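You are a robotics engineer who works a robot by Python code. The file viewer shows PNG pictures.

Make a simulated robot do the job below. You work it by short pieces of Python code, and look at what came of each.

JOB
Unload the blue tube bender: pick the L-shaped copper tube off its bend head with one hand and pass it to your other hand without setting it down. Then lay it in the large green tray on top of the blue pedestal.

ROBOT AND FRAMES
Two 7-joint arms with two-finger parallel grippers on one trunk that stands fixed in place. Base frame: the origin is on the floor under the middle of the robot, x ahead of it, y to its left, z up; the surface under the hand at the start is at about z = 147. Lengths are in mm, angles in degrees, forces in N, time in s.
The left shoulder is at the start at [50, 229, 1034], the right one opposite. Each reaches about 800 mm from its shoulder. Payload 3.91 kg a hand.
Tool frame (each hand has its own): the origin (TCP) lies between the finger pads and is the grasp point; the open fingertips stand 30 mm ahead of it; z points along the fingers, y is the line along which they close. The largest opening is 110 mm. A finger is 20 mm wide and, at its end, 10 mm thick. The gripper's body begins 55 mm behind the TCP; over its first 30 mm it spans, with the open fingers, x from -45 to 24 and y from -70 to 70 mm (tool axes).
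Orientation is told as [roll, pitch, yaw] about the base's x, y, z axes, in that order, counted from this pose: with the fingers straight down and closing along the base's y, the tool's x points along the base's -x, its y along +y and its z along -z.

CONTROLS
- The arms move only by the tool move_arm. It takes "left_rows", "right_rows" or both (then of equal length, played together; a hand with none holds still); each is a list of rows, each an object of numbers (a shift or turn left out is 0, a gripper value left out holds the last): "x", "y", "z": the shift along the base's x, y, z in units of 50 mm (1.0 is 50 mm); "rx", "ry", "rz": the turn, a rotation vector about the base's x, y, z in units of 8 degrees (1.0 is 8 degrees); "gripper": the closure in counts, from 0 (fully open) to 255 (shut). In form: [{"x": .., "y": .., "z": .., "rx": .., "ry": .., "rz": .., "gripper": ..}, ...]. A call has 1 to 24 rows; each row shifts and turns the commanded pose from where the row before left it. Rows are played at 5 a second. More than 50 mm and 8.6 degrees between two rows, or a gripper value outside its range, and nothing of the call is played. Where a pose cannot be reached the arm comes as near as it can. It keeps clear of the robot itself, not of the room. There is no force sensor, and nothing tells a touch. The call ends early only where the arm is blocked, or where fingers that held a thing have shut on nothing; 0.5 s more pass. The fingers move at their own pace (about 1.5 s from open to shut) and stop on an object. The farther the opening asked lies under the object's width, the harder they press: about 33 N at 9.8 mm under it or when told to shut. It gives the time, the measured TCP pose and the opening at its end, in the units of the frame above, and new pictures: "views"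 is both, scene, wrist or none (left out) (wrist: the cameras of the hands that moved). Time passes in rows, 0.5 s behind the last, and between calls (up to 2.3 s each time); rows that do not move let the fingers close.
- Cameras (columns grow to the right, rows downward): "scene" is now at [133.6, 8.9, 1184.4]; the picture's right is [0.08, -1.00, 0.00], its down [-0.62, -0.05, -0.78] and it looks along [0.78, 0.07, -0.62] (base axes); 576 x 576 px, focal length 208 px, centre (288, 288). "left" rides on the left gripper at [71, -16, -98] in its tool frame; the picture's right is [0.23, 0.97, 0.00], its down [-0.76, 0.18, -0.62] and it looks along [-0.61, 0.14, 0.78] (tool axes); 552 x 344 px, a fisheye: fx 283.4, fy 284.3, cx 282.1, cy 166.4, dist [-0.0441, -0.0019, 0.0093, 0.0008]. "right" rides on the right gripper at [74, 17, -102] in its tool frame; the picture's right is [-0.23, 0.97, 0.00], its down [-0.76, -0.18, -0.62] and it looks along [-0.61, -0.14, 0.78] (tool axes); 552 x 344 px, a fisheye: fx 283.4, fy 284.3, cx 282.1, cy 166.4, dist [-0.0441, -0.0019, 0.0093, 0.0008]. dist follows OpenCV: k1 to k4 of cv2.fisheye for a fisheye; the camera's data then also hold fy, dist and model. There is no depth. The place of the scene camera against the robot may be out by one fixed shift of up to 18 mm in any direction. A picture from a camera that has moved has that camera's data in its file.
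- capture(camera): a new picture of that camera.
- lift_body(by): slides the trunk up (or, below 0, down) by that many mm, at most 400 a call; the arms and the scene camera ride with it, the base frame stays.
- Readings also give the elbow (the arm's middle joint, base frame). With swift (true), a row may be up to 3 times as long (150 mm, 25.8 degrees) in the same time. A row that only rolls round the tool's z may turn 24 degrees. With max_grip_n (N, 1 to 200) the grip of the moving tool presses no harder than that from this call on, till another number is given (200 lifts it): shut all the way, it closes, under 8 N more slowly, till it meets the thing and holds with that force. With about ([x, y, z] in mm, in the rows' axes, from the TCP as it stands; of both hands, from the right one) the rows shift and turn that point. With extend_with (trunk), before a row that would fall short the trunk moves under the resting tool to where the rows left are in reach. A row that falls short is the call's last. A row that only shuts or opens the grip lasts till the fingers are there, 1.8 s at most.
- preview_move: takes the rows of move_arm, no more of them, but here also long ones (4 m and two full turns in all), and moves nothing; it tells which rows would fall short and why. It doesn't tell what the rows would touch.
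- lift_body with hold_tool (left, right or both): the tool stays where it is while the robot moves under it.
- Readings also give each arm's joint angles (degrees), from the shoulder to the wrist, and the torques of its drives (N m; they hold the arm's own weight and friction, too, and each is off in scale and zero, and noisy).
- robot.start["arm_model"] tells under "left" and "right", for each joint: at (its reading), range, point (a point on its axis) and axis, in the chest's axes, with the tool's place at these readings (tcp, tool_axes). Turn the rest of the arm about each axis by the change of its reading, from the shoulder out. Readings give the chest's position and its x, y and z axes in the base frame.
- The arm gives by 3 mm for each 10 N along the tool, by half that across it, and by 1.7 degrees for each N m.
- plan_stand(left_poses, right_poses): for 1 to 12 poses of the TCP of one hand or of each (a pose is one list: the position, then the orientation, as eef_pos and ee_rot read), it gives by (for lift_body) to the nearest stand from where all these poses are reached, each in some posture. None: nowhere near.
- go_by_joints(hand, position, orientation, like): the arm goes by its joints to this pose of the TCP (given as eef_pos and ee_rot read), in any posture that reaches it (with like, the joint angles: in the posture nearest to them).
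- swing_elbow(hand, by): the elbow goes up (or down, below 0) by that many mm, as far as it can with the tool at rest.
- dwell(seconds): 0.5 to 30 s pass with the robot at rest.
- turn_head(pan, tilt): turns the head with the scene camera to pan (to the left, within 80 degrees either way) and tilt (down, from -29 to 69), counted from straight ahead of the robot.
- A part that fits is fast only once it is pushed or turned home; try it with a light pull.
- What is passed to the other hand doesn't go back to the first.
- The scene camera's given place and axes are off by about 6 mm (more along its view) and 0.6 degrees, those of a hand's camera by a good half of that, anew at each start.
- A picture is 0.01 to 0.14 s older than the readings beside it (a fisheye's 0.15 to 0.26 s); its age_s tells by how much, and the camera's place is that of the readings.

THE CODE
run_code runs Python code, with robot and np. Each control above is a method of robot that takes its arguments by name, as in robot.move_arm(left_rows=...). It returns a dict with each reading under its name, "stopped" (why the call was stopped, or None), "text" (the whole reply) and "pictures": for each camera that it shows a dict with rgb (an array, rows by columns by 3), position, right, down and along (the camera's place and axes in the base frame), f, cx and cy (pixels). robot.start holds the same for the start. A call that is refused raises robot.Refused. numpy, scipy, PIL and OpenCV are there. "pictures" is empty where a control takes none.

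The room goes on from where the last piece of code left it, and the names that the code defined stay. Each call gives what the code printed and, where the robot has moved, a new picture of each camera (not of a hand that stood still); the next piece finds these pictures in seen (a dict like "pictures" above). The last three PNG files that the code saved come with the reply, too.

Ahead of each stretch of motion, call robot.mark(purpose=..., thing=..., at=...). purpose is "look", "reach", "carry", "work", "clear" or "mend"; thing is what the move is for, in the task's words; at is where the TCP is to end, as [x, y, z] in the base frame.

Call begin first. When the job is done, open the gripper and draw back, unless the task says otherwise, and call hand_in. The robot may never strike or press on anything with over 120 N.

Request:
begin()

```text
The code runs in /workdir/runs/start0.
time_s: 0.0
left_eef_pos: [462.9, 125.1, 1143.5]
left_ee_rot: [0.0, 0.0, 0.0]
left_gripper_width: 110.0
left_joint angles: [123.9, 23.1, -86.3, 70.7, 115.8, -115.2, 54.5]
left_joint torques: [13.98, -0.8, 4.33, -2.7, 0.1, -0.13, 0.08]
left_elbow: [296.5, 335.1, 1199.9]
right_eef_pos: [377.0, -176.8, 1191.2]
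right_ee_rot: [0.1, 0.0, 0.0]
right_gripper_width: 110.1
right_joint angles: [141.7, 34.7, -97.6, 84.1, -48.1, 115.2, -123.8]
right_joint torques: [10.14, -2.55, 3.77, -2.87, 0.02, 0.04, -0.06]
right_elbow: [217.4, -389.0, 1242.5]
trunk travel left (down, up): [-254.0, 249.0]
chest position: [0.3, 0.3, 1035.7]
chest axes: [[1.0, 0.0, 0.0], [0.0, 1.0, 0.0], [0.0, 0.0, 1.0]]
head pan, tilt: [4.9, 38.5]
at 0 s; pictures: scene, right, left
```

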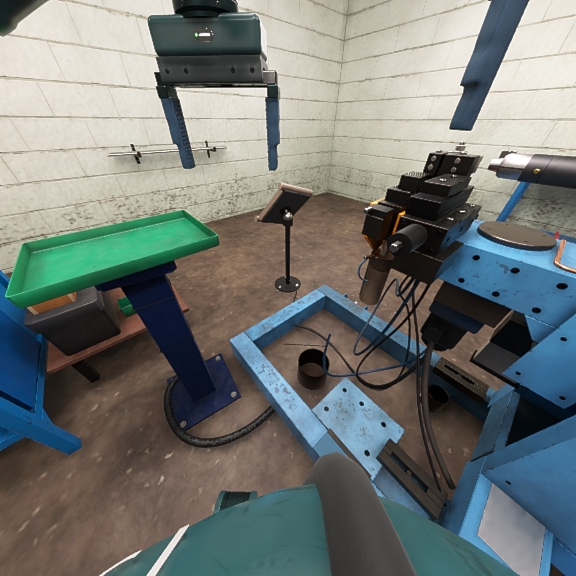

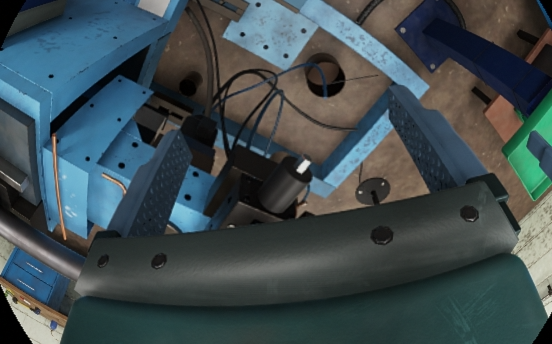

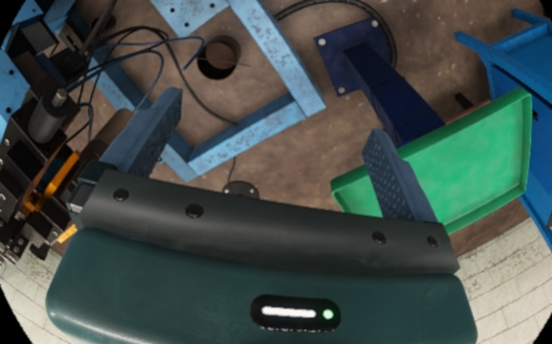

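```python
import json
from PIL import Image
s=robot.start
for k,v in s.items():
    if k=='pictures':
        for c,p in v.items():
            print(c,{kk:(vv if kk!='rgb' else vv.shape) for kk,vv in p.items()})
    else: print(k,v)
def save(p,name,sc=2,box=None):
    im=Image.fromarray(np.asarray(p['rgb']).astype('uint8'))
    if box: im=im.crop(box)
    im=im.resize((int(im.width*sc),int(im.height*sc)),Image.BICUBIC); im.save(name)
P0=s['pictures']
save(P0['scene'],'a.png',2);save(P0['right'],'b.png',2.5)
print([m for m in dir(robot) if not m.startswith('_')])
```

```text
stopped None
text time_s: 0.0
left_eef_pos: [462.9, 125.1, 1143.5]
left_ee_rot: [0.0, 0.0, 0.0]
left_gripper_width: 110.0
left_joint angles: [123.9, 23.1, -86.3, 70.7, 115.8, -115.2, 54.5]
left_joint torques: [13.98, -0.8, 4.33, -2.7, 0.1, -0.13, 0.08]
left_elbow: [296.5, 335.1, 1199.9]
right_eef_pos: [377.0, -176.8, 1191.2]
right_ee_rot: [0.1, 0.0, 0.0]
right_gripper_width: 110.1
right_joint angles: [141.7, 34.7, -97.6, 84.1, -48.1, 115.2, -123.8]
right_joint torques: [10.14, -2.55, 3.77, -2.87, 0.02, 0.04, -0.06]
right_elbow: [217.4, -389.0, 1242.5]
trunk travel left (down, up): [-254.0, 249.0]
chest position: [0.3, 0.3, 1035.7]
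chest axes: [[1.0, 0.0, 0.0], [0.0, 1.0, 0.0], [0.0, 0.0, 1.0]]
head pan, tilt: [4.9, 38.5]
time_s 0.0
left_eef_pos [462.9, 125.1, 1143.5]
left_ee_rot [0.0, 0.0, 0.0]
left_gripper_width 110.0
left_joint angles [123.9, 23.1, -86.3, 70.7, 115.8, -115.2, 54.5]
left_joint torques [13.98, -0.8, 4.33, -2.7, 0.1, -0.13, 0.08]
left_elbow [296.5, 335.1, 1199.9]
right_eef_pos [377.0, -176.8, 1191.2]
right_ee_rot [0.1, 0.0, 0.0]
right_gripper_width 110.1
right_joint angles [141.7, 34.7, -97.6, 84.1, -48.1, 115.2, -123.8]
right_joint torques [10.14, -2.55, 3.77, -2.87, 0.02, 0.04, -0.06]
right_elbow [217.4, -389.0, 1242.5]
trunk travel left (down, up) [-254.0, 249.0]
chest position [0.3, 0.3, 1035.7]
chest axes [[1.0, 0.0, 0.0], [0.0, 1.0, 0.0], [0.0, 0.0, 1.0]]
head pan, tilt [4.9, 38.5]
scene {'position': array([ 133.6,    8.9, 1184.4]), 'right': array([ 0.0849, -0.9964,  0.    ]), 'down': array([-0.6206, -0.0529, -0.7823]), 'along': array([ 0.7795,  0.0664, -0.6229]), 'f': 207.6, 'cx': 288.0, 'cy': 288.0, 'age_s': 0.04, 'rgb': (576, 576, 3)}
right {'position': array([ 303.4, -161. , 1293.7]), 'right': array([ 0.2271,  0.9738, -0.0011]), 'down': array([ 0.7615, -0.1768,  0.6236]), 'along': array([ 0.6071, -0.1425, -0.7817]), 'f': 283.4, 'cx': 282.1, 'cy': 166.4, 'fy': 284.3, 'dist': array([-0.0441, -0.0019,  0.0093,  0.0008]), 'model': 'fisheye', 'age_s': 0.177, 'rgb': (344, 552, 3)}
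left {'position': array([ 391.9,  107.5, 1241.9]), 'right': array([-2.272e-01,  9.738e-01, -2.000e-04]), 'down': array([0.7617, 0.1778, 0.623 ]), 'along': array([ 0.6068,  0.1414, -0.7822]), 'f': 283.4, 'cx': 282.1, 'cy': 166.4, 'fy': 284.3, 'dist': array([-0.0441, -0.0019,  0.0093,  0.0008]), 'model': 'fisheye', 'age_s': 0.164, 'rgb': (344, 552, 3)}
arm_model {'left': {'at': [123.85, 23.13, -86.33, 70.68, 115.77, -115.17, 54.51], 'range': [[-66.0, 170.0], [-23.0, 147.0], [-147.0, 147.0], [2.0, 144.0], [-164.0, 164.0], [-115.0, 115.0], [-172.0, 172.0]], 'point': [[50.0, 164.6, 0.0], [50.0, 229.0, 0.0], [121.0, 265.5, 47.6], [292.6, 332.4, 164.2], [355.6, 275.2, 213.0], [462.9, 125.1, 299.8], [463.0, 125.0, 244.8]], 'axis': [[0.0, -1.0, 0.0], [-0.557, 0.0, 0.8305], [-0.7638, -0.3927, -0.5123], [0.5768, -0.0588, -0.8148], [-0.5263, 0.7361, -0.4257], [-0.8134, -0.5817, -0.0002], [-0.0004, 0.0002, 1.0]], 'slides': [False, False, False, False, False, False, False], 'tcp': [463.0, 125.0, 109.8], 'tool_axes': [[-1.0, -0.0014, -0.0004], [-0.0014, 1.0, -0.0002], [0.0004, -0.0002, -1.0]]}, 'right': {'at': [141.66, 34.67, -97.56, 84.09, -48.09, 115.16, -123.77], 'range': [[-66.0, 170.0], [-23.0, 147.0], [-147.0, 147.0], [2.0, 144.0], [-164.0, 164.0], [-115.0, 115.0], [-172.0, 172.0]], 'point': [[50.0, -164.6, 0.0], [50.0, -229.0, 0.0], [97.4, -281.9, 60.0], [217.2, -389.0, 207.2], [274.7, -329.8, 260.1], [377.4, -176.3, 346.9], [377.4, -176.3, 291.9]], 'axis': [[0.0, -1.0, 0.0], [0.7843, 0.0, -0.6203], [0.5102, -0.5688, 0.6451], [-0.7311, 0.1081, 0.6736], [0.5031, 0.7524, 0.4252], [-0.8313, 0.5558, 0.0], [0.0, 0.0001, -1.0]], 'slides': [False, False, False, False, False, False, False], 'tcp': [377.4, -176.3, 156.9], 'tool_axes': [[-1.0, 0.0, 0.0], [0.0, 1.0, 0.0001], [0.0, 0.0001,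 -1.0]]}}
['Refused', 'start']
at 0 s; pictures: a.png, b.png
```

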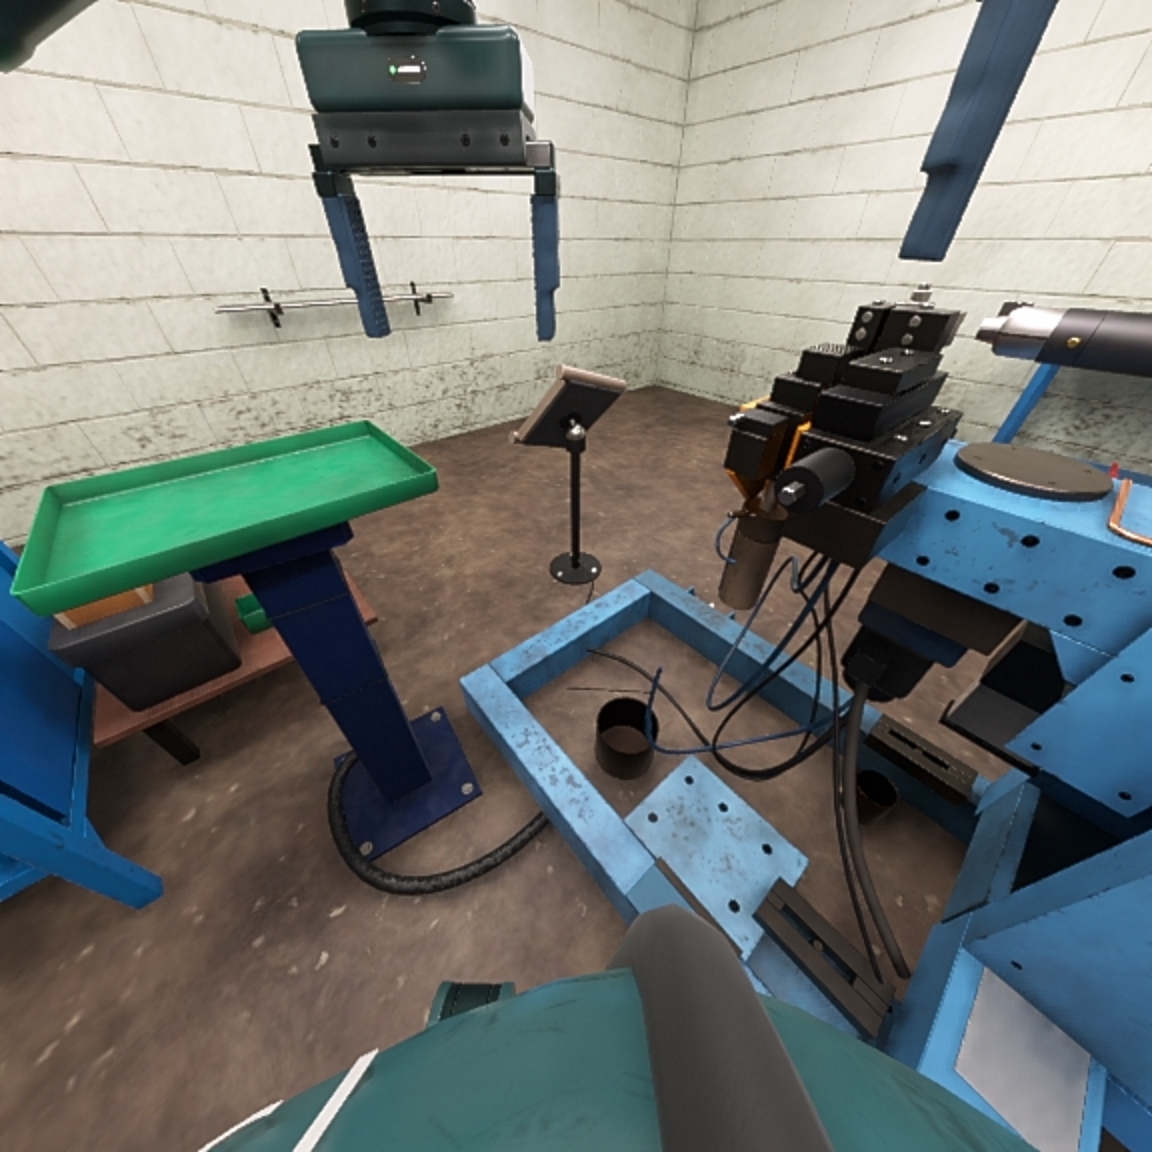

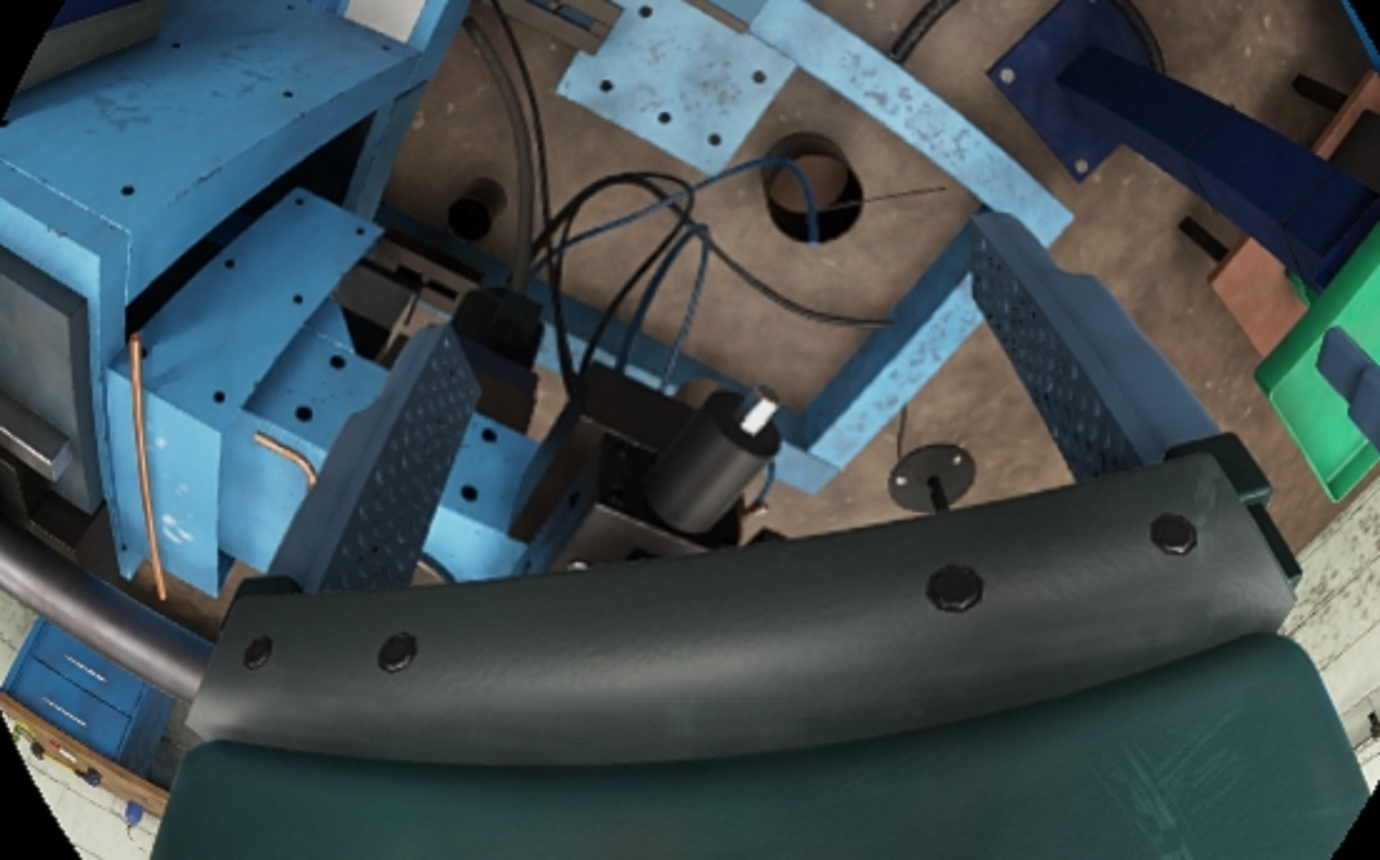

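```python
robot.mark(purpose="look",thing="L-shaped copper tube",at=[377,-177,1191])
r=robot.turn_head(pan=-50,tilt=30)
print(r['text']); S1=r['pictures']['scene']; print({k:v for k,v in S1.items() if k!='rgb'})
save(S1,'a.png',2)
```

```text
time_s: 1.6
left_eef_pos: [462.9, 125.1, 1143.5]
left_ee_rot: [0.0, 0.0, 0.0]
left_gripper_width: 110.0
left_joint angles: [123.9, 23.1, -86.3, 70.7, 115.8, -115.2, 54.5]
left_joint torques: [14.03, -0.76, 4.45, -2.71, 0.11, -0.1, 0.08]
left_elbow: [296.5, 335.1, 1199.9]
right_eef_pos: [377.0, -176.8, 1191.2]
right_ee_rot: [0.1, 0.0, 0.0]
right_gripper_width: 110.1
right_joint angles: [141.7, 34.7, -97.6, 84.1, -48.1, 115.2, -123.8]
right_joint torques: [10.14, -2.49, 3.8, -2.86, 0.03, 0.02, -0.06]
right_elbow: [217.4, -389.0, 1242.5]
trunk travel left (down, up): [-254.0, 249.0]
chest position: [0.3, 0.3, 1035.7]
chest axes: [[1.0, 0.0, 0.0], [0.0, 1.0, 0.0], [0.0, 0.0, 1.0]]
head pan, tilt: [-50.0, 30.0]
{'position': array([ 100.7,  -85.1, 1200.5]), 'right': array([-0.7662, -0.6426,  0.    ]), 'down': array([-0.3211,  0.3828, -0.8662]), 'along': array([ 0.5566, -0.6637, -0.4997]), 'f': 207.6, 'cx': 288.0, 'cy': 288.0, 'age_s': 0.019}
at 2 s; pictures: scene, a.png
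```

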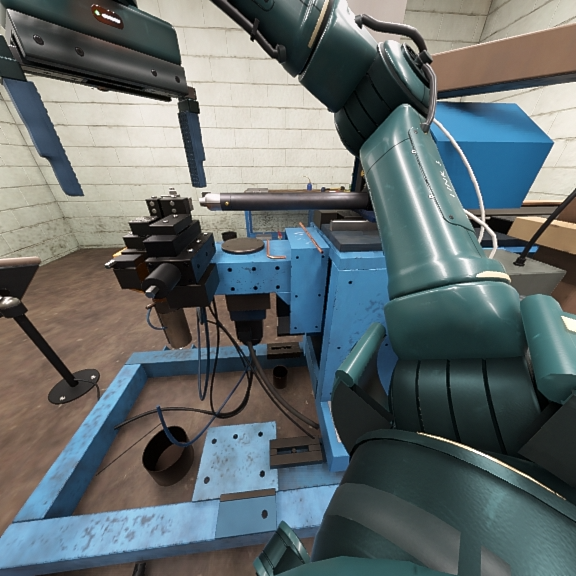

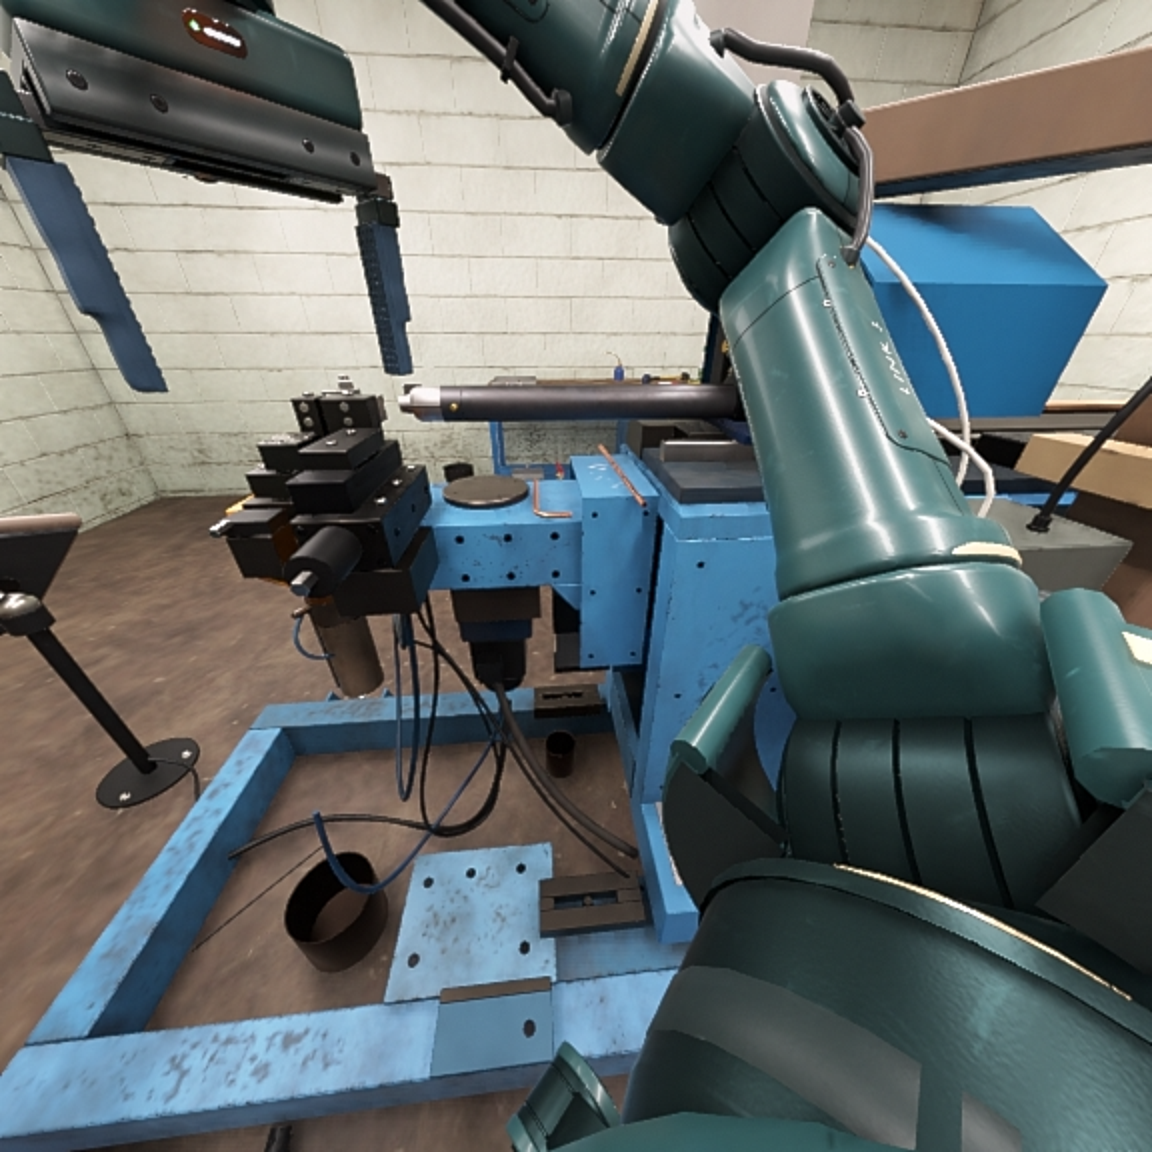

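```python
import cv2
from PIL import ImageDraw
def crop(p,name,box,sc,grid=10,pts=None):
    im=Image.fromarray(np.asarray(p['rgb']).astype('uint8')).crop(box)
    im=im.resize((int(im.width*sc),int(im.height*sc)),Image.BICUBIC)
    d=ImageDraw.Draw(im)
    for u in range((box[0]//grid+1)*grid,box[2],grid):
        X=(u-box[0]+.5)*sc; d.line([(X,0),(X,8)],fill='yellow'); d.text((X+2,8),str(u),fill='yellow')
    for v in range((box[1]//grid+1)*grid,box[3],grid):
        Y=(v-box[1]+.5)*sc; d.line([(0,Y),(8,Y)],fill='yellow'); d.text((10,Y-4),str(v),fill='yellow')
    if pts is not None:
        for (u,v) in pts:
            X=(u-box[0]+.5)*sc;Y=(v-box[1]+.5)*sc
            d.ellipse([X-3,Y-3,X+3,Y+3],outline='red')
    im.save(name)
def ray(p,u,v):
    if p.get('model')=='fisheye':
        K=np.array([[p['f'],0,p['cx']],[0,p['fy'],p['cy']],[0,0,1]])
        xd=(u-p['cx'])/p['f'];yd=(v-p['cy'])/p['fy'];td=np.hypot(xd,yd);t=td;k=p['dist']
        for i in range(20): t=td/(1+k[0]*t**2+k[1]*t**4+k[2]*t**6+k[3]*t**8)
        c=np.array([np.sin(t)*xd/td,np.sin(t)*yd/td,np.cos(t)])
    else:
        c=np.array([(u-p['cx'])/p['f'],(v-p['cy'])/p['f'],1])
    d=c[0]*np.array(p['right'])+c[1]*np.array(p['down'])+c[2]*np.array(p['along'])
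    return np.array(p['position'],float),d/np.linalg.norm(d)
def proj(p,X):
    d=np.array(X,float)-p['position'];c=np.array([d@p['right'],d@p['down'],d@p['along']])
    if p.get('model')=='fisheye':
        r=np.hypot(c[0],c[1]);t=np.arctan2(r,c[2]);k=p['dist'];td=t*(1+k[0]*t**2+k[1]*t**4+k[2]*t**6+k[3]*t**8)
        return np.array([p['cx']+p['f']*td*c[0]/r,p['cy']+p['fy']*td*c[1]/r])
    return np.array([p['cx']+p['f']*c[0]/c[2],p['cy']+p['f']*c[1]/c[2]])
def tri(obs):
    A=np.zeros((3,3));b=np.zeros(3)
    R=[ray(*o) for o in obs]
    for o,d in R:
        M=np.eye(3)-np.outer(d,d);A+=M;b+=M@o
    X=np.linalg.solve(A,b)
    return X.round(1),[round(float(np.linalg.norm(np.cross(X-o,d))),1) for o,d in R]
def onz(p,u,v,z):
    o,d=ray(p,u,v);return (o+d*(z-o[2])/d[2]).round(1)
S0=P0['scene'];R0=P0['right'];L0=P0['left']
crop(S1,'a.png',(195,180,345,300),8)
crop(S0,'b.png',(446,200,576,330),8)
crop(R0,'c.png',(20,120,220,270),6)
```

```text
at 2 s; pictures: a.png, b.png, c.png
```

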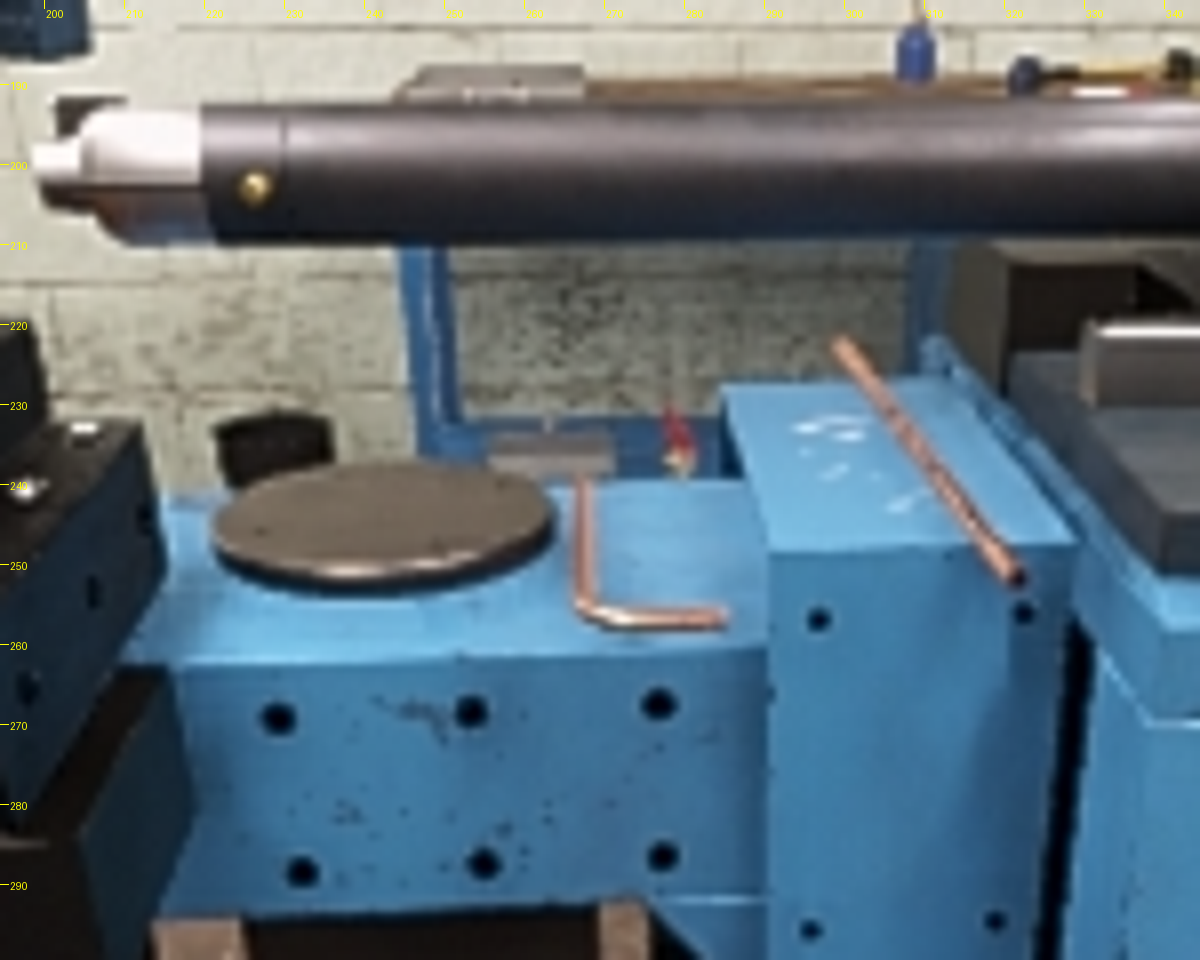

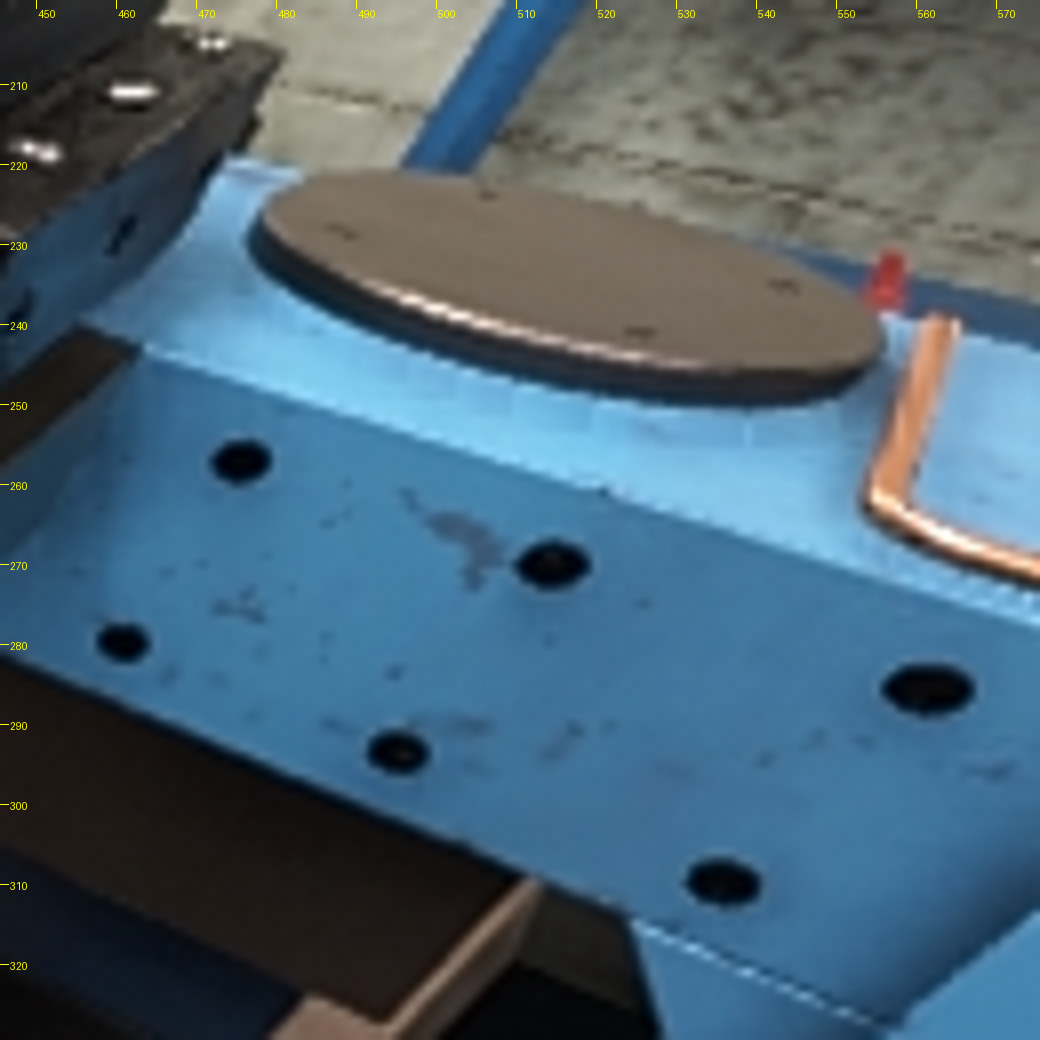

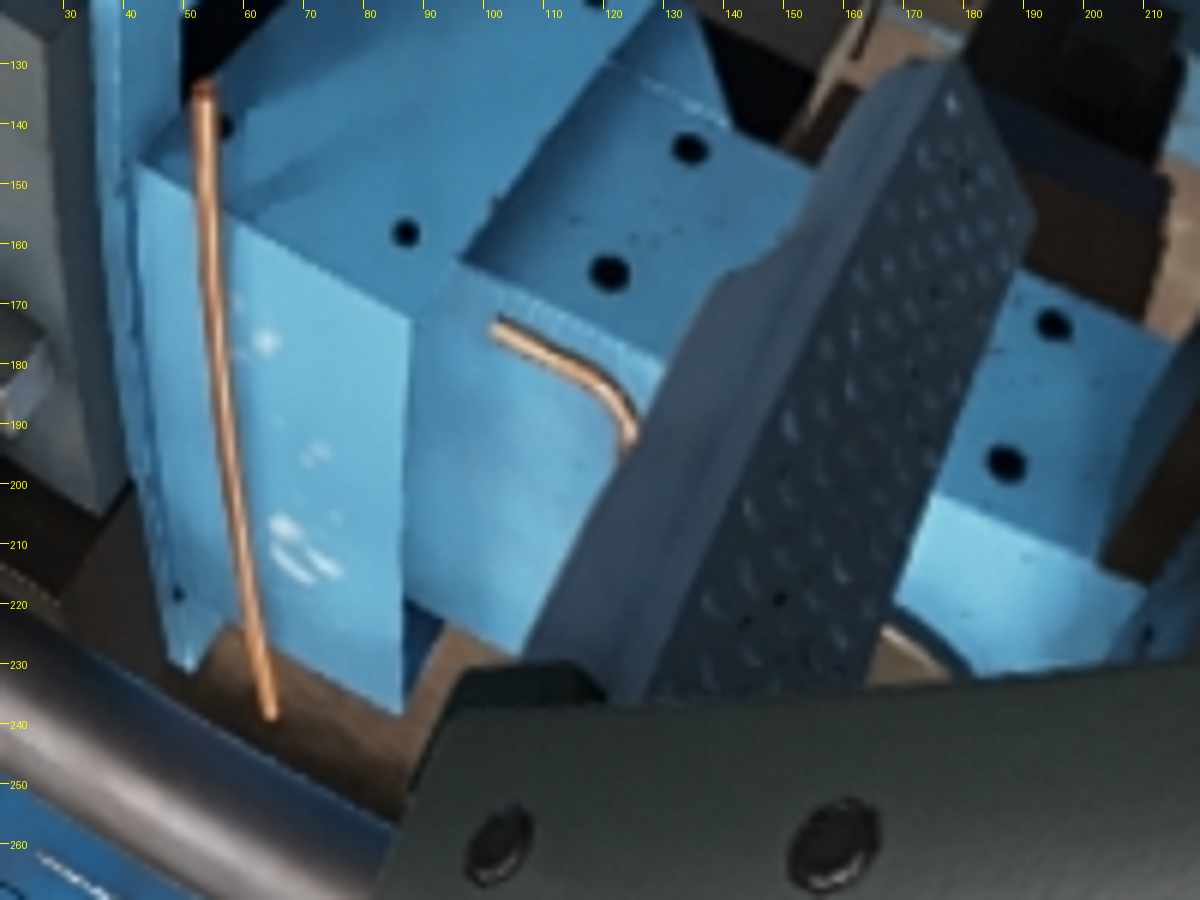

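```python
a=lambda X,Y:(S1,X/8+195-.5,Y/8+180-.5)
b=lambda X,Y:(S0,X/8+446-.5,Y/8+200-.5)
c=lambda X,Y:(R0,X/6+20-.5,Y/6+120-.5)
O={'h1':[a(278,718),b(241,461),c(1006,464)],'h2':[a(471,711),b(553,564)],'h3':[a(660,704),b(928,689),c(609,273)],
'h4':[a(302,872),b(123,642),c(1053,325)],'h5':[a(484,864),b(398,752)],'h6':[a(663,857),b(723,882),c(690,148)],'h7':[a(819,620),c(405,233)],
'short_end':[a(725,617),c(492,327)],'long_end':[a(582,482),b(940,322)],'st_near':[a(1016,576),c(204,88)],'st_far':[a(840,343),c(270,717)],
'blk_nl':[a(772,551),c(411,320)],'blk_nr':[a(1077,541),c(139,162)],'blk_fl':[a(722,385),c(401,712)]}
for k,o in O.items(): print(k,tri(o), tri(o[:2]) if len(o)>2 else '', tri([o[0],o[2]]) if len(o)>2 else '')
print('brass',tri([a(255,186),(S0,1073/2-.5,342/2-.5)]))
crop(S0,'b.png',(400,120,576,230),6)
crop(L0,'c.png',(310,70,552,260),5)
crop(S0,'a.png',(0,190,240,330),5)
```

```text
h1 (array([ 625. , -422.5,  922.9]), [2.0, 3.0, 2.6]) (array([ 643.7, -434.9,  913.6]), [1.5, 1.5]) (array([ 618. , -419. ,  928.8]), [0.9, 0.9])
h2 (array([ 589.7, -491.1,  912.8]), [1.6, 1.6])  
h3 (array([ 519.7, -528.5,  922.1]), [2.7, 2.4, 0.7]) (array([ 536.2, -548.1,  911.5]), [1.8, 1.8]) (array([ 515.9, -524.5,  926.9]), [1.0, 1.0])
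h4 (array([ 626.2, -423.5,  851.9]), [2.1, 3.3, 3.0]) (array([ 646.4, -436.7,  839.3]), [1.4, 1.4]) (array([ 619.2, -420.1,  858.8]), [1.1, 1.1])
h5 (array([ 590.7, -491.5,  839.4]), [1.7, 1.7])  
h6 (array([ 520.2, -528.6,  851.7]), [2.4, 2.6, 1.1]) (array([ 536.7, -547.8,  838.2]), [1.6, 1.6]) (array([ 516.3, -524.7,  857.2]), [0.4, 0.4])
h7 (array([ 461. , -554.8,  966.8]), [1.4, 1.4])  
short_end (array([ 506. , -553.5,  957.7]), [0.5, 0.5])  
long_end (array([ 700.4, -669.1,  945.4]), [2.1, 2.1])  
st_near (array([ 382.7, -562.5,  999.7]), [2.4, 2.4])  
st_far (array([ 625.8, -783. , 1007.2]), [1.4, 1.4])  
blk_nl (array([ 474.7, -542.8,  994. ]), [1.6, 1.6])  
blk_nr (array([ 396. , -626.7,  991.9]), [3.2, 3.2])  
blk_fl (array([ 633.4, -698.5, 1000.5]), [1.7, 1.7])  
brass (array([ 721.8, -512.8, 1100.6]), [2.2, 2.2])
at 2 s; pictures: b.png, c.png, a.png
```

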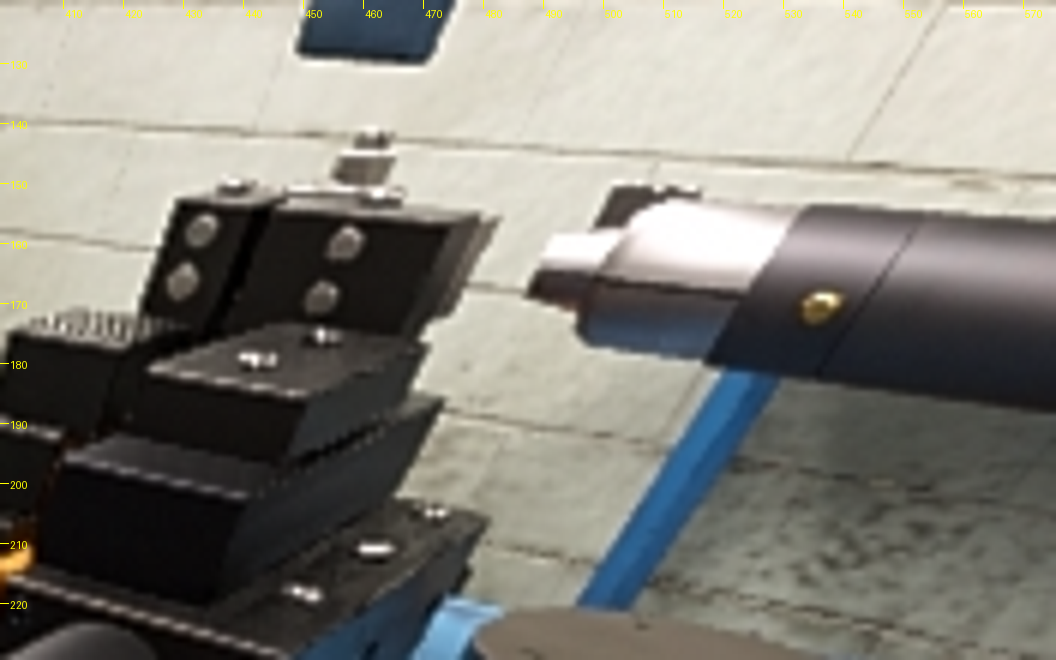

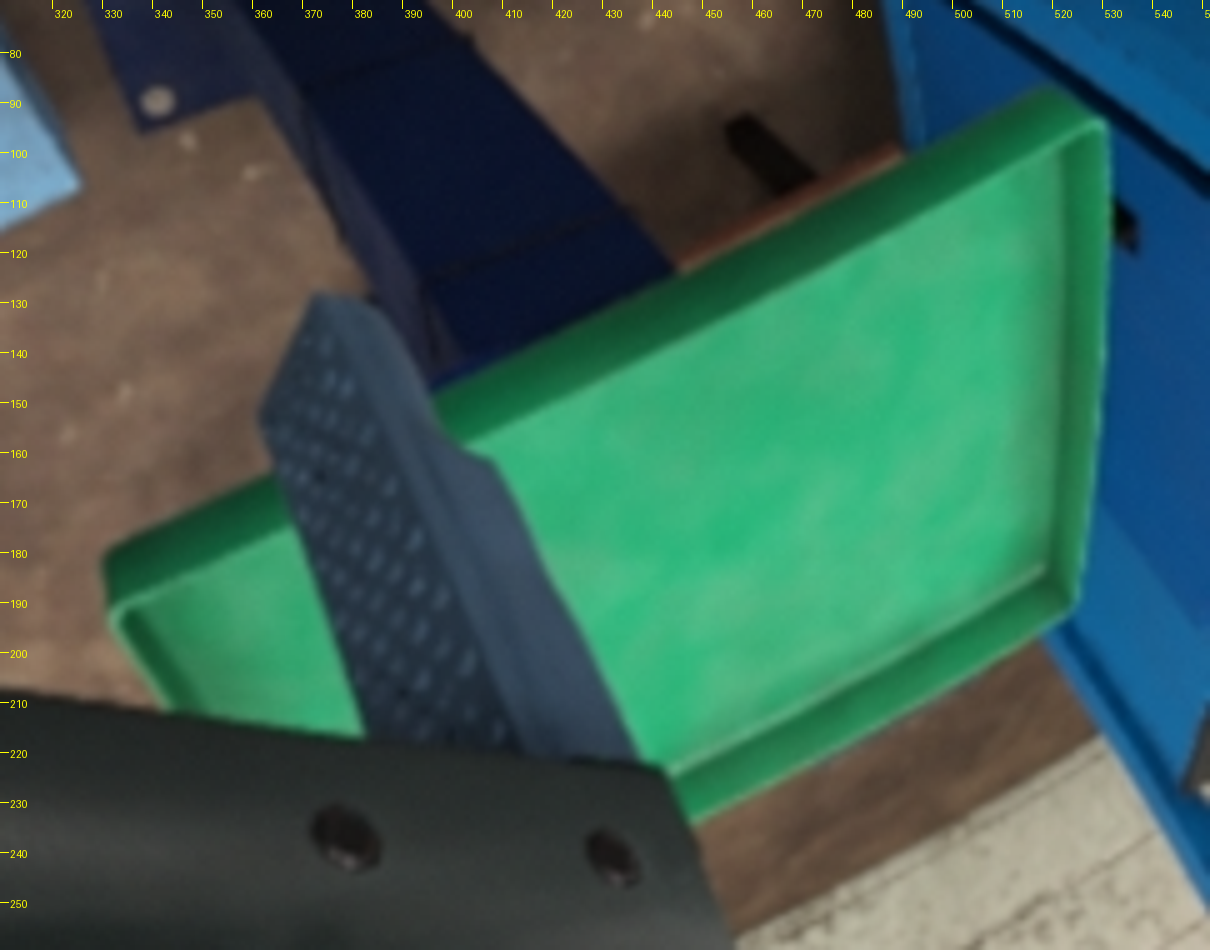

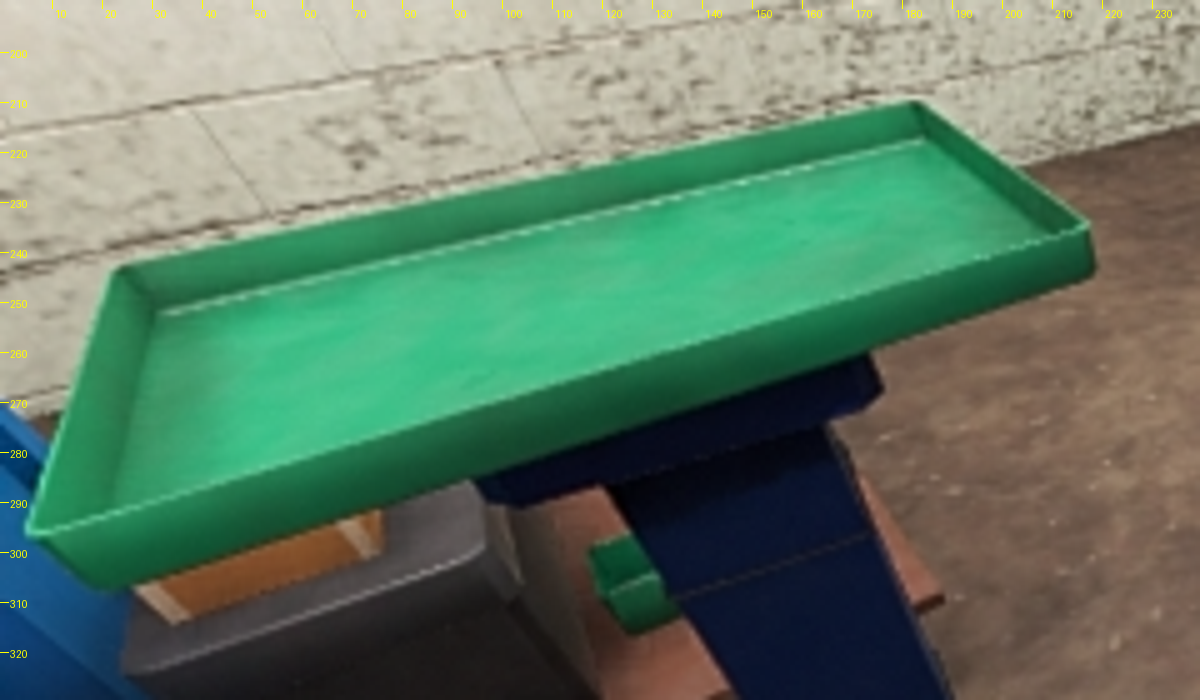

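```python
from scipy.spatial.transform import Rotation as Rot, Slerp
s0=lambda X,Y:(S0,X/5-.5,Y/5+190-.5)
l0=lambda X,Y:(L0,X/5+310-.5,Y/5+70-.5)
T={'t_nl':[s0(30,531),l0(1103,120)],'t_fl':[s0(118,268),l0(1076,608)],'t_nr':[s0(1089,226),l0(110,617)],'t_fl_floor':[s0(157,315),l0(1046,567)]}
for k,o in T.items(): print(k,tri(o))
print('fr',onz(*s0(918,101),tri(T['t_nr'])[0][2]))
U=np.array([.70,.714,0]);W=np.array([.714,-.70,0])
# bar: tangent planes
def wz(o):
    p,d=ray(*o);return np.array([p@W,p[2]]),np.degrees(np.arctan2(d[2],d@W))
for o in [a(600,102),a(600,242),a(1100,100),a(1100,238),c(0,608),c(390,825),c(0,770),c(240,897)]: print(wz(o))
crop(R0,'a.png',(0,170,130,344),6)
crop(S0,'b.png',(130,0,310,190),6)
crop(S1,'c.png',(0,0,230,220),5)
print(robot.plan_stand(right_poses=[[565,-530,980,0,-20,-44.4],[520,-480,1080,0,-20,-44.4],[420,-50,1050,0,-20,90]],left_poses=[[420,50,1050,0,-20,-90]])['text'])
```

```text
t_nl (array([388.9, 553.4, 921.6]), [13.6, 13.6])
t_fl (array([581.1, 740.7, 926. ]), [13.8, 13.8])
t_nr (array([655.3, 246.6, 942.6]), [2.5, 2.5])
t_fl_floor (array([579.7, 737.7, 899. ]), [14.7, 14.7])
fr [849.5 443.9 942.6]
(array([ 131.4698, 1200.5   ]), np.float64(-5.204148936533179))
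(array([ 131.4698, 1200.5   ]), np.float64(-9.296719534135903))
(array([ 131.4698, 1200.5   ]), np.float64(-5.287355179994495))
(array([ 131.4698, 1200.5   ]), np.float64(-9.432663158908742))
(array([ 329.3276, 1293.7   ]), np.float64(-21.596476074190463))
(array([ 329.3276, 1293.7   ]), np.float64(-22.053599926348394))
(array([ 329.3276, 1293.7   ]), np.float64(-16.726388658214862))
(array([ 329.3276, 1293.7   ]), np.float64(-17.347982660304506))
by: 100.0
at 2 s; pictures: scene, a.png, b.png, c.png
```

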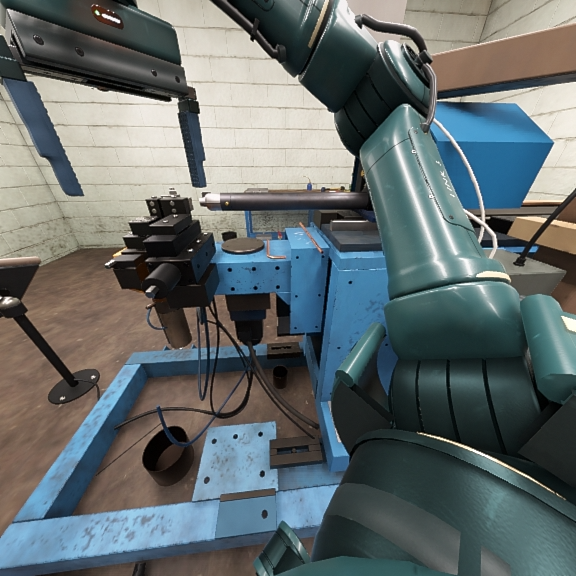

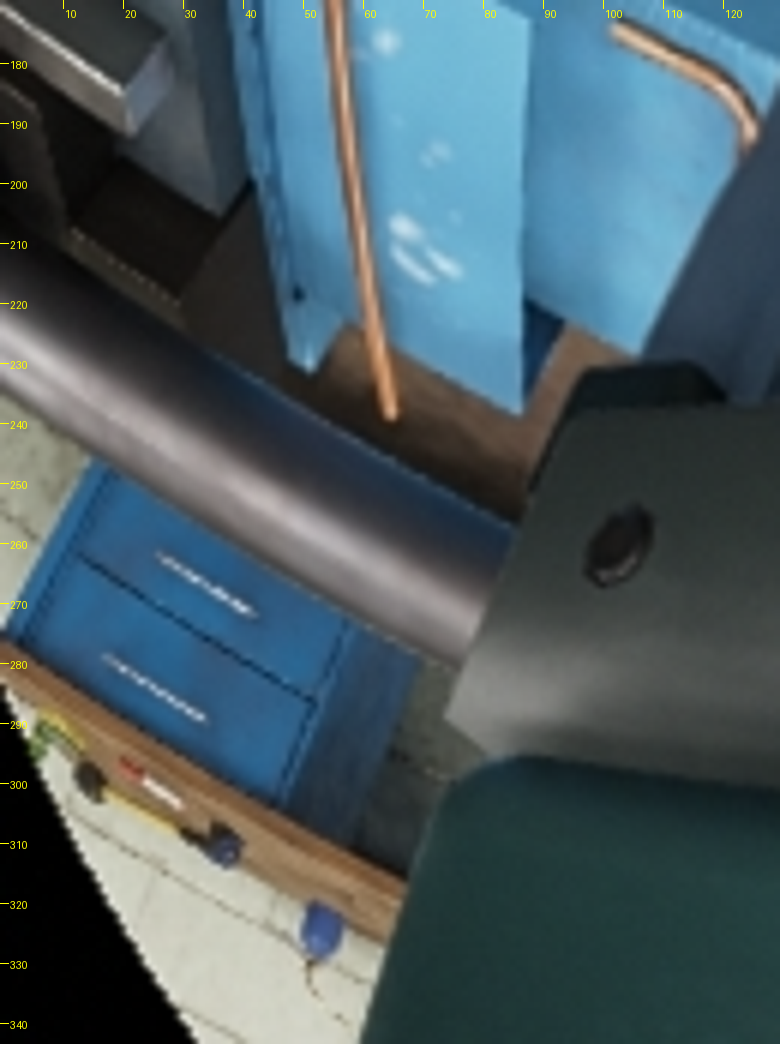

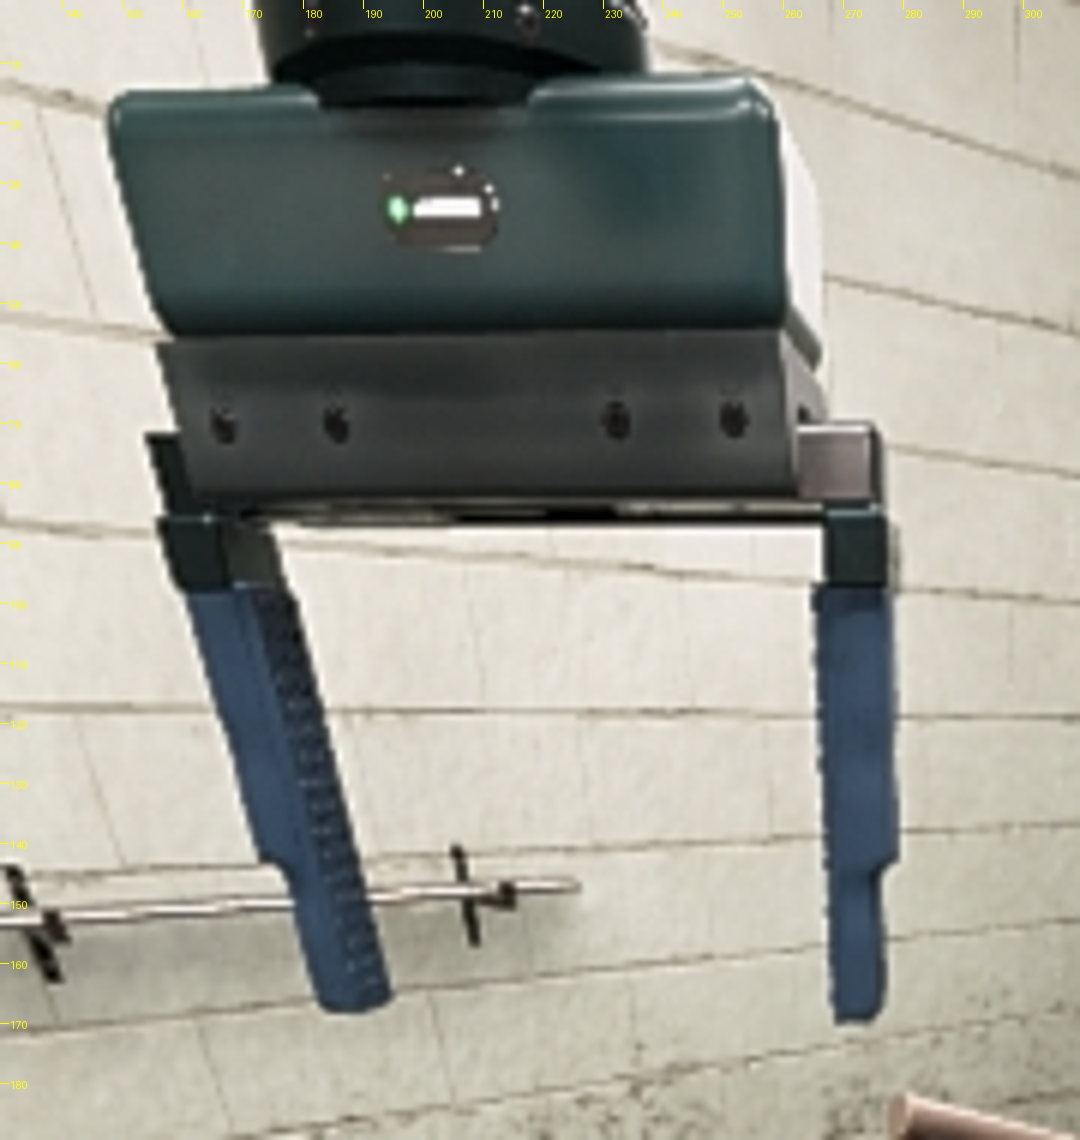

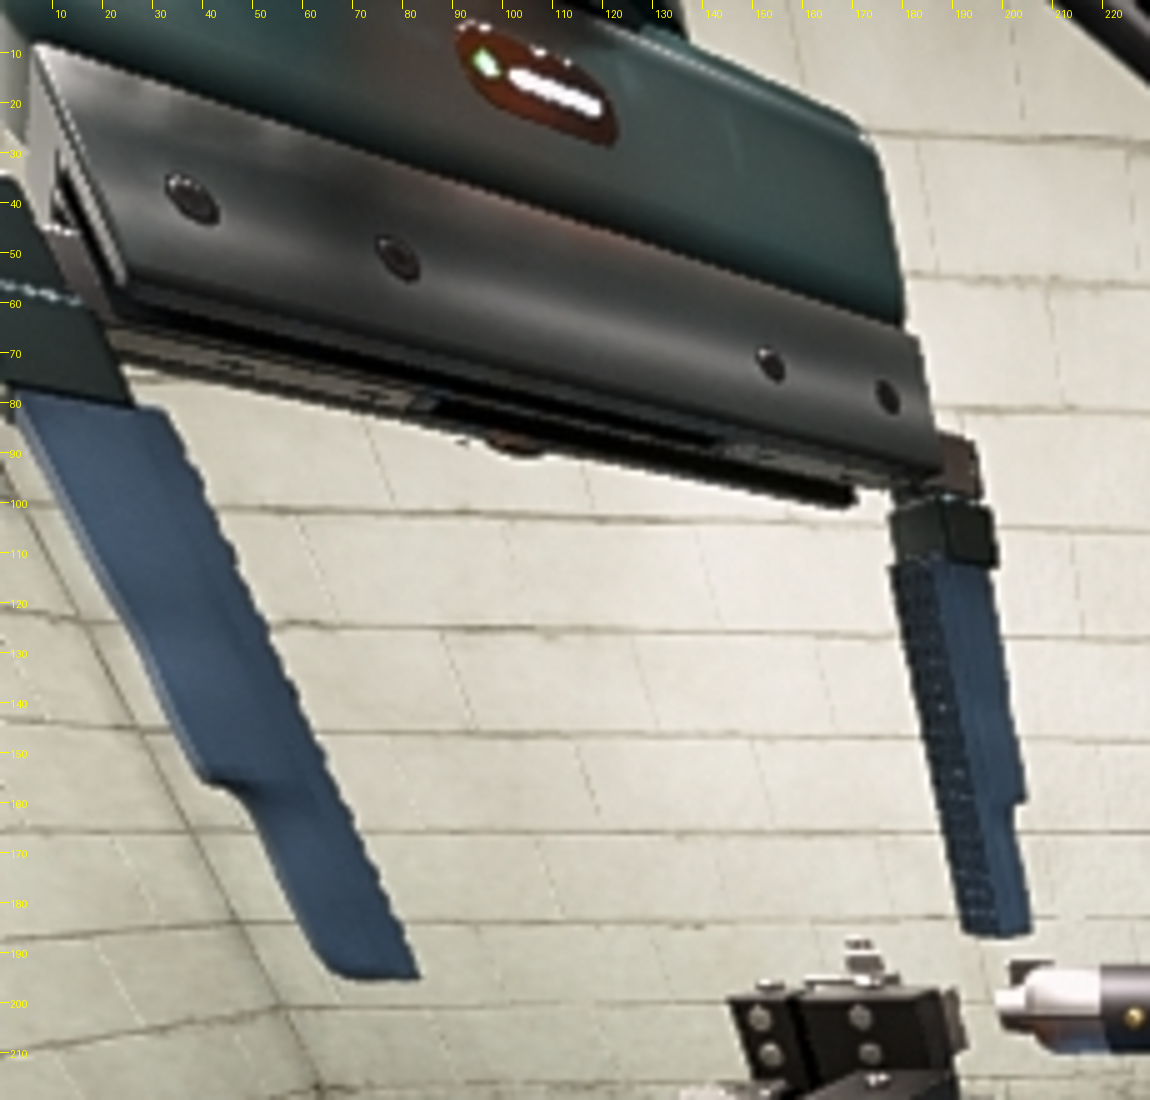

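```python
R_0=np.diag([-1.,1,-1])
def RM(rpy): return Rot.from_euler('xyz',rpy,degrees=True).as_matrix()@R_0
def RPY(M): return Rot.from_matrix(M@R_0).as_euler('xyz',degrees=True)
def pose(r,h): return np.array(r[h+'_eef_pos'],float),RM(r[h+'_ee_rot'])
def tips(r,h):
    p,M=pose(r,h);w=r[h+'_gripper_width']/2
    return [p+M@np.array([x,y,30]) for y in(-w,w) for x in(10,-10)]
for nm,p,h in[('R0',R0,'right'),('L0',L0,'left'),('S0',S0,'left'),('S0r',S0,'right'),('S1',S1,'right'),('R0l',R0,'left')]:
    print(nm,[proj(p,X).round(1).tolist() for X in tips(s,h)])
crop(R0,'a.png',(160,0,552,260),3.5,20,[proj(R0,X) for X in tips(s,'right')+tips(s,'left')])
crop(L0,'b.png',(0,0,420,260),3.5,20,[proj(L0,X) for X in tips(s,'left')])
crop(S0,'c.png',(150,200,450,480),4,20)
```

```text
R0 [[186.1, 127.9], [199.1, 155.5], [383.2, 87.6], [384.9, 120.0]]
L0 [[182.7, 86.7], [180.8, 120.2], [385.0, 129.0], [371.3, 157.2]]
S0 [[264.3, 186.0], [266.6, 182.9], [190.2, 184.5], [196.0, 181.5]]
S0r [[586.7, 157.0], [564.7, 154.3], [453.9, 155.4], [442.9, 152.9]]
S1 [[202.1, 203.8], [194.0, 202.4], [92.9, 217.2], [87.9, 214.5]]
R0l [[532.0, 128.3], [527.6, 143.8], [581.6, 118.1], [577.1, 131.6]]
at 2 s; pictures: a.png, b.png, c.png
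```

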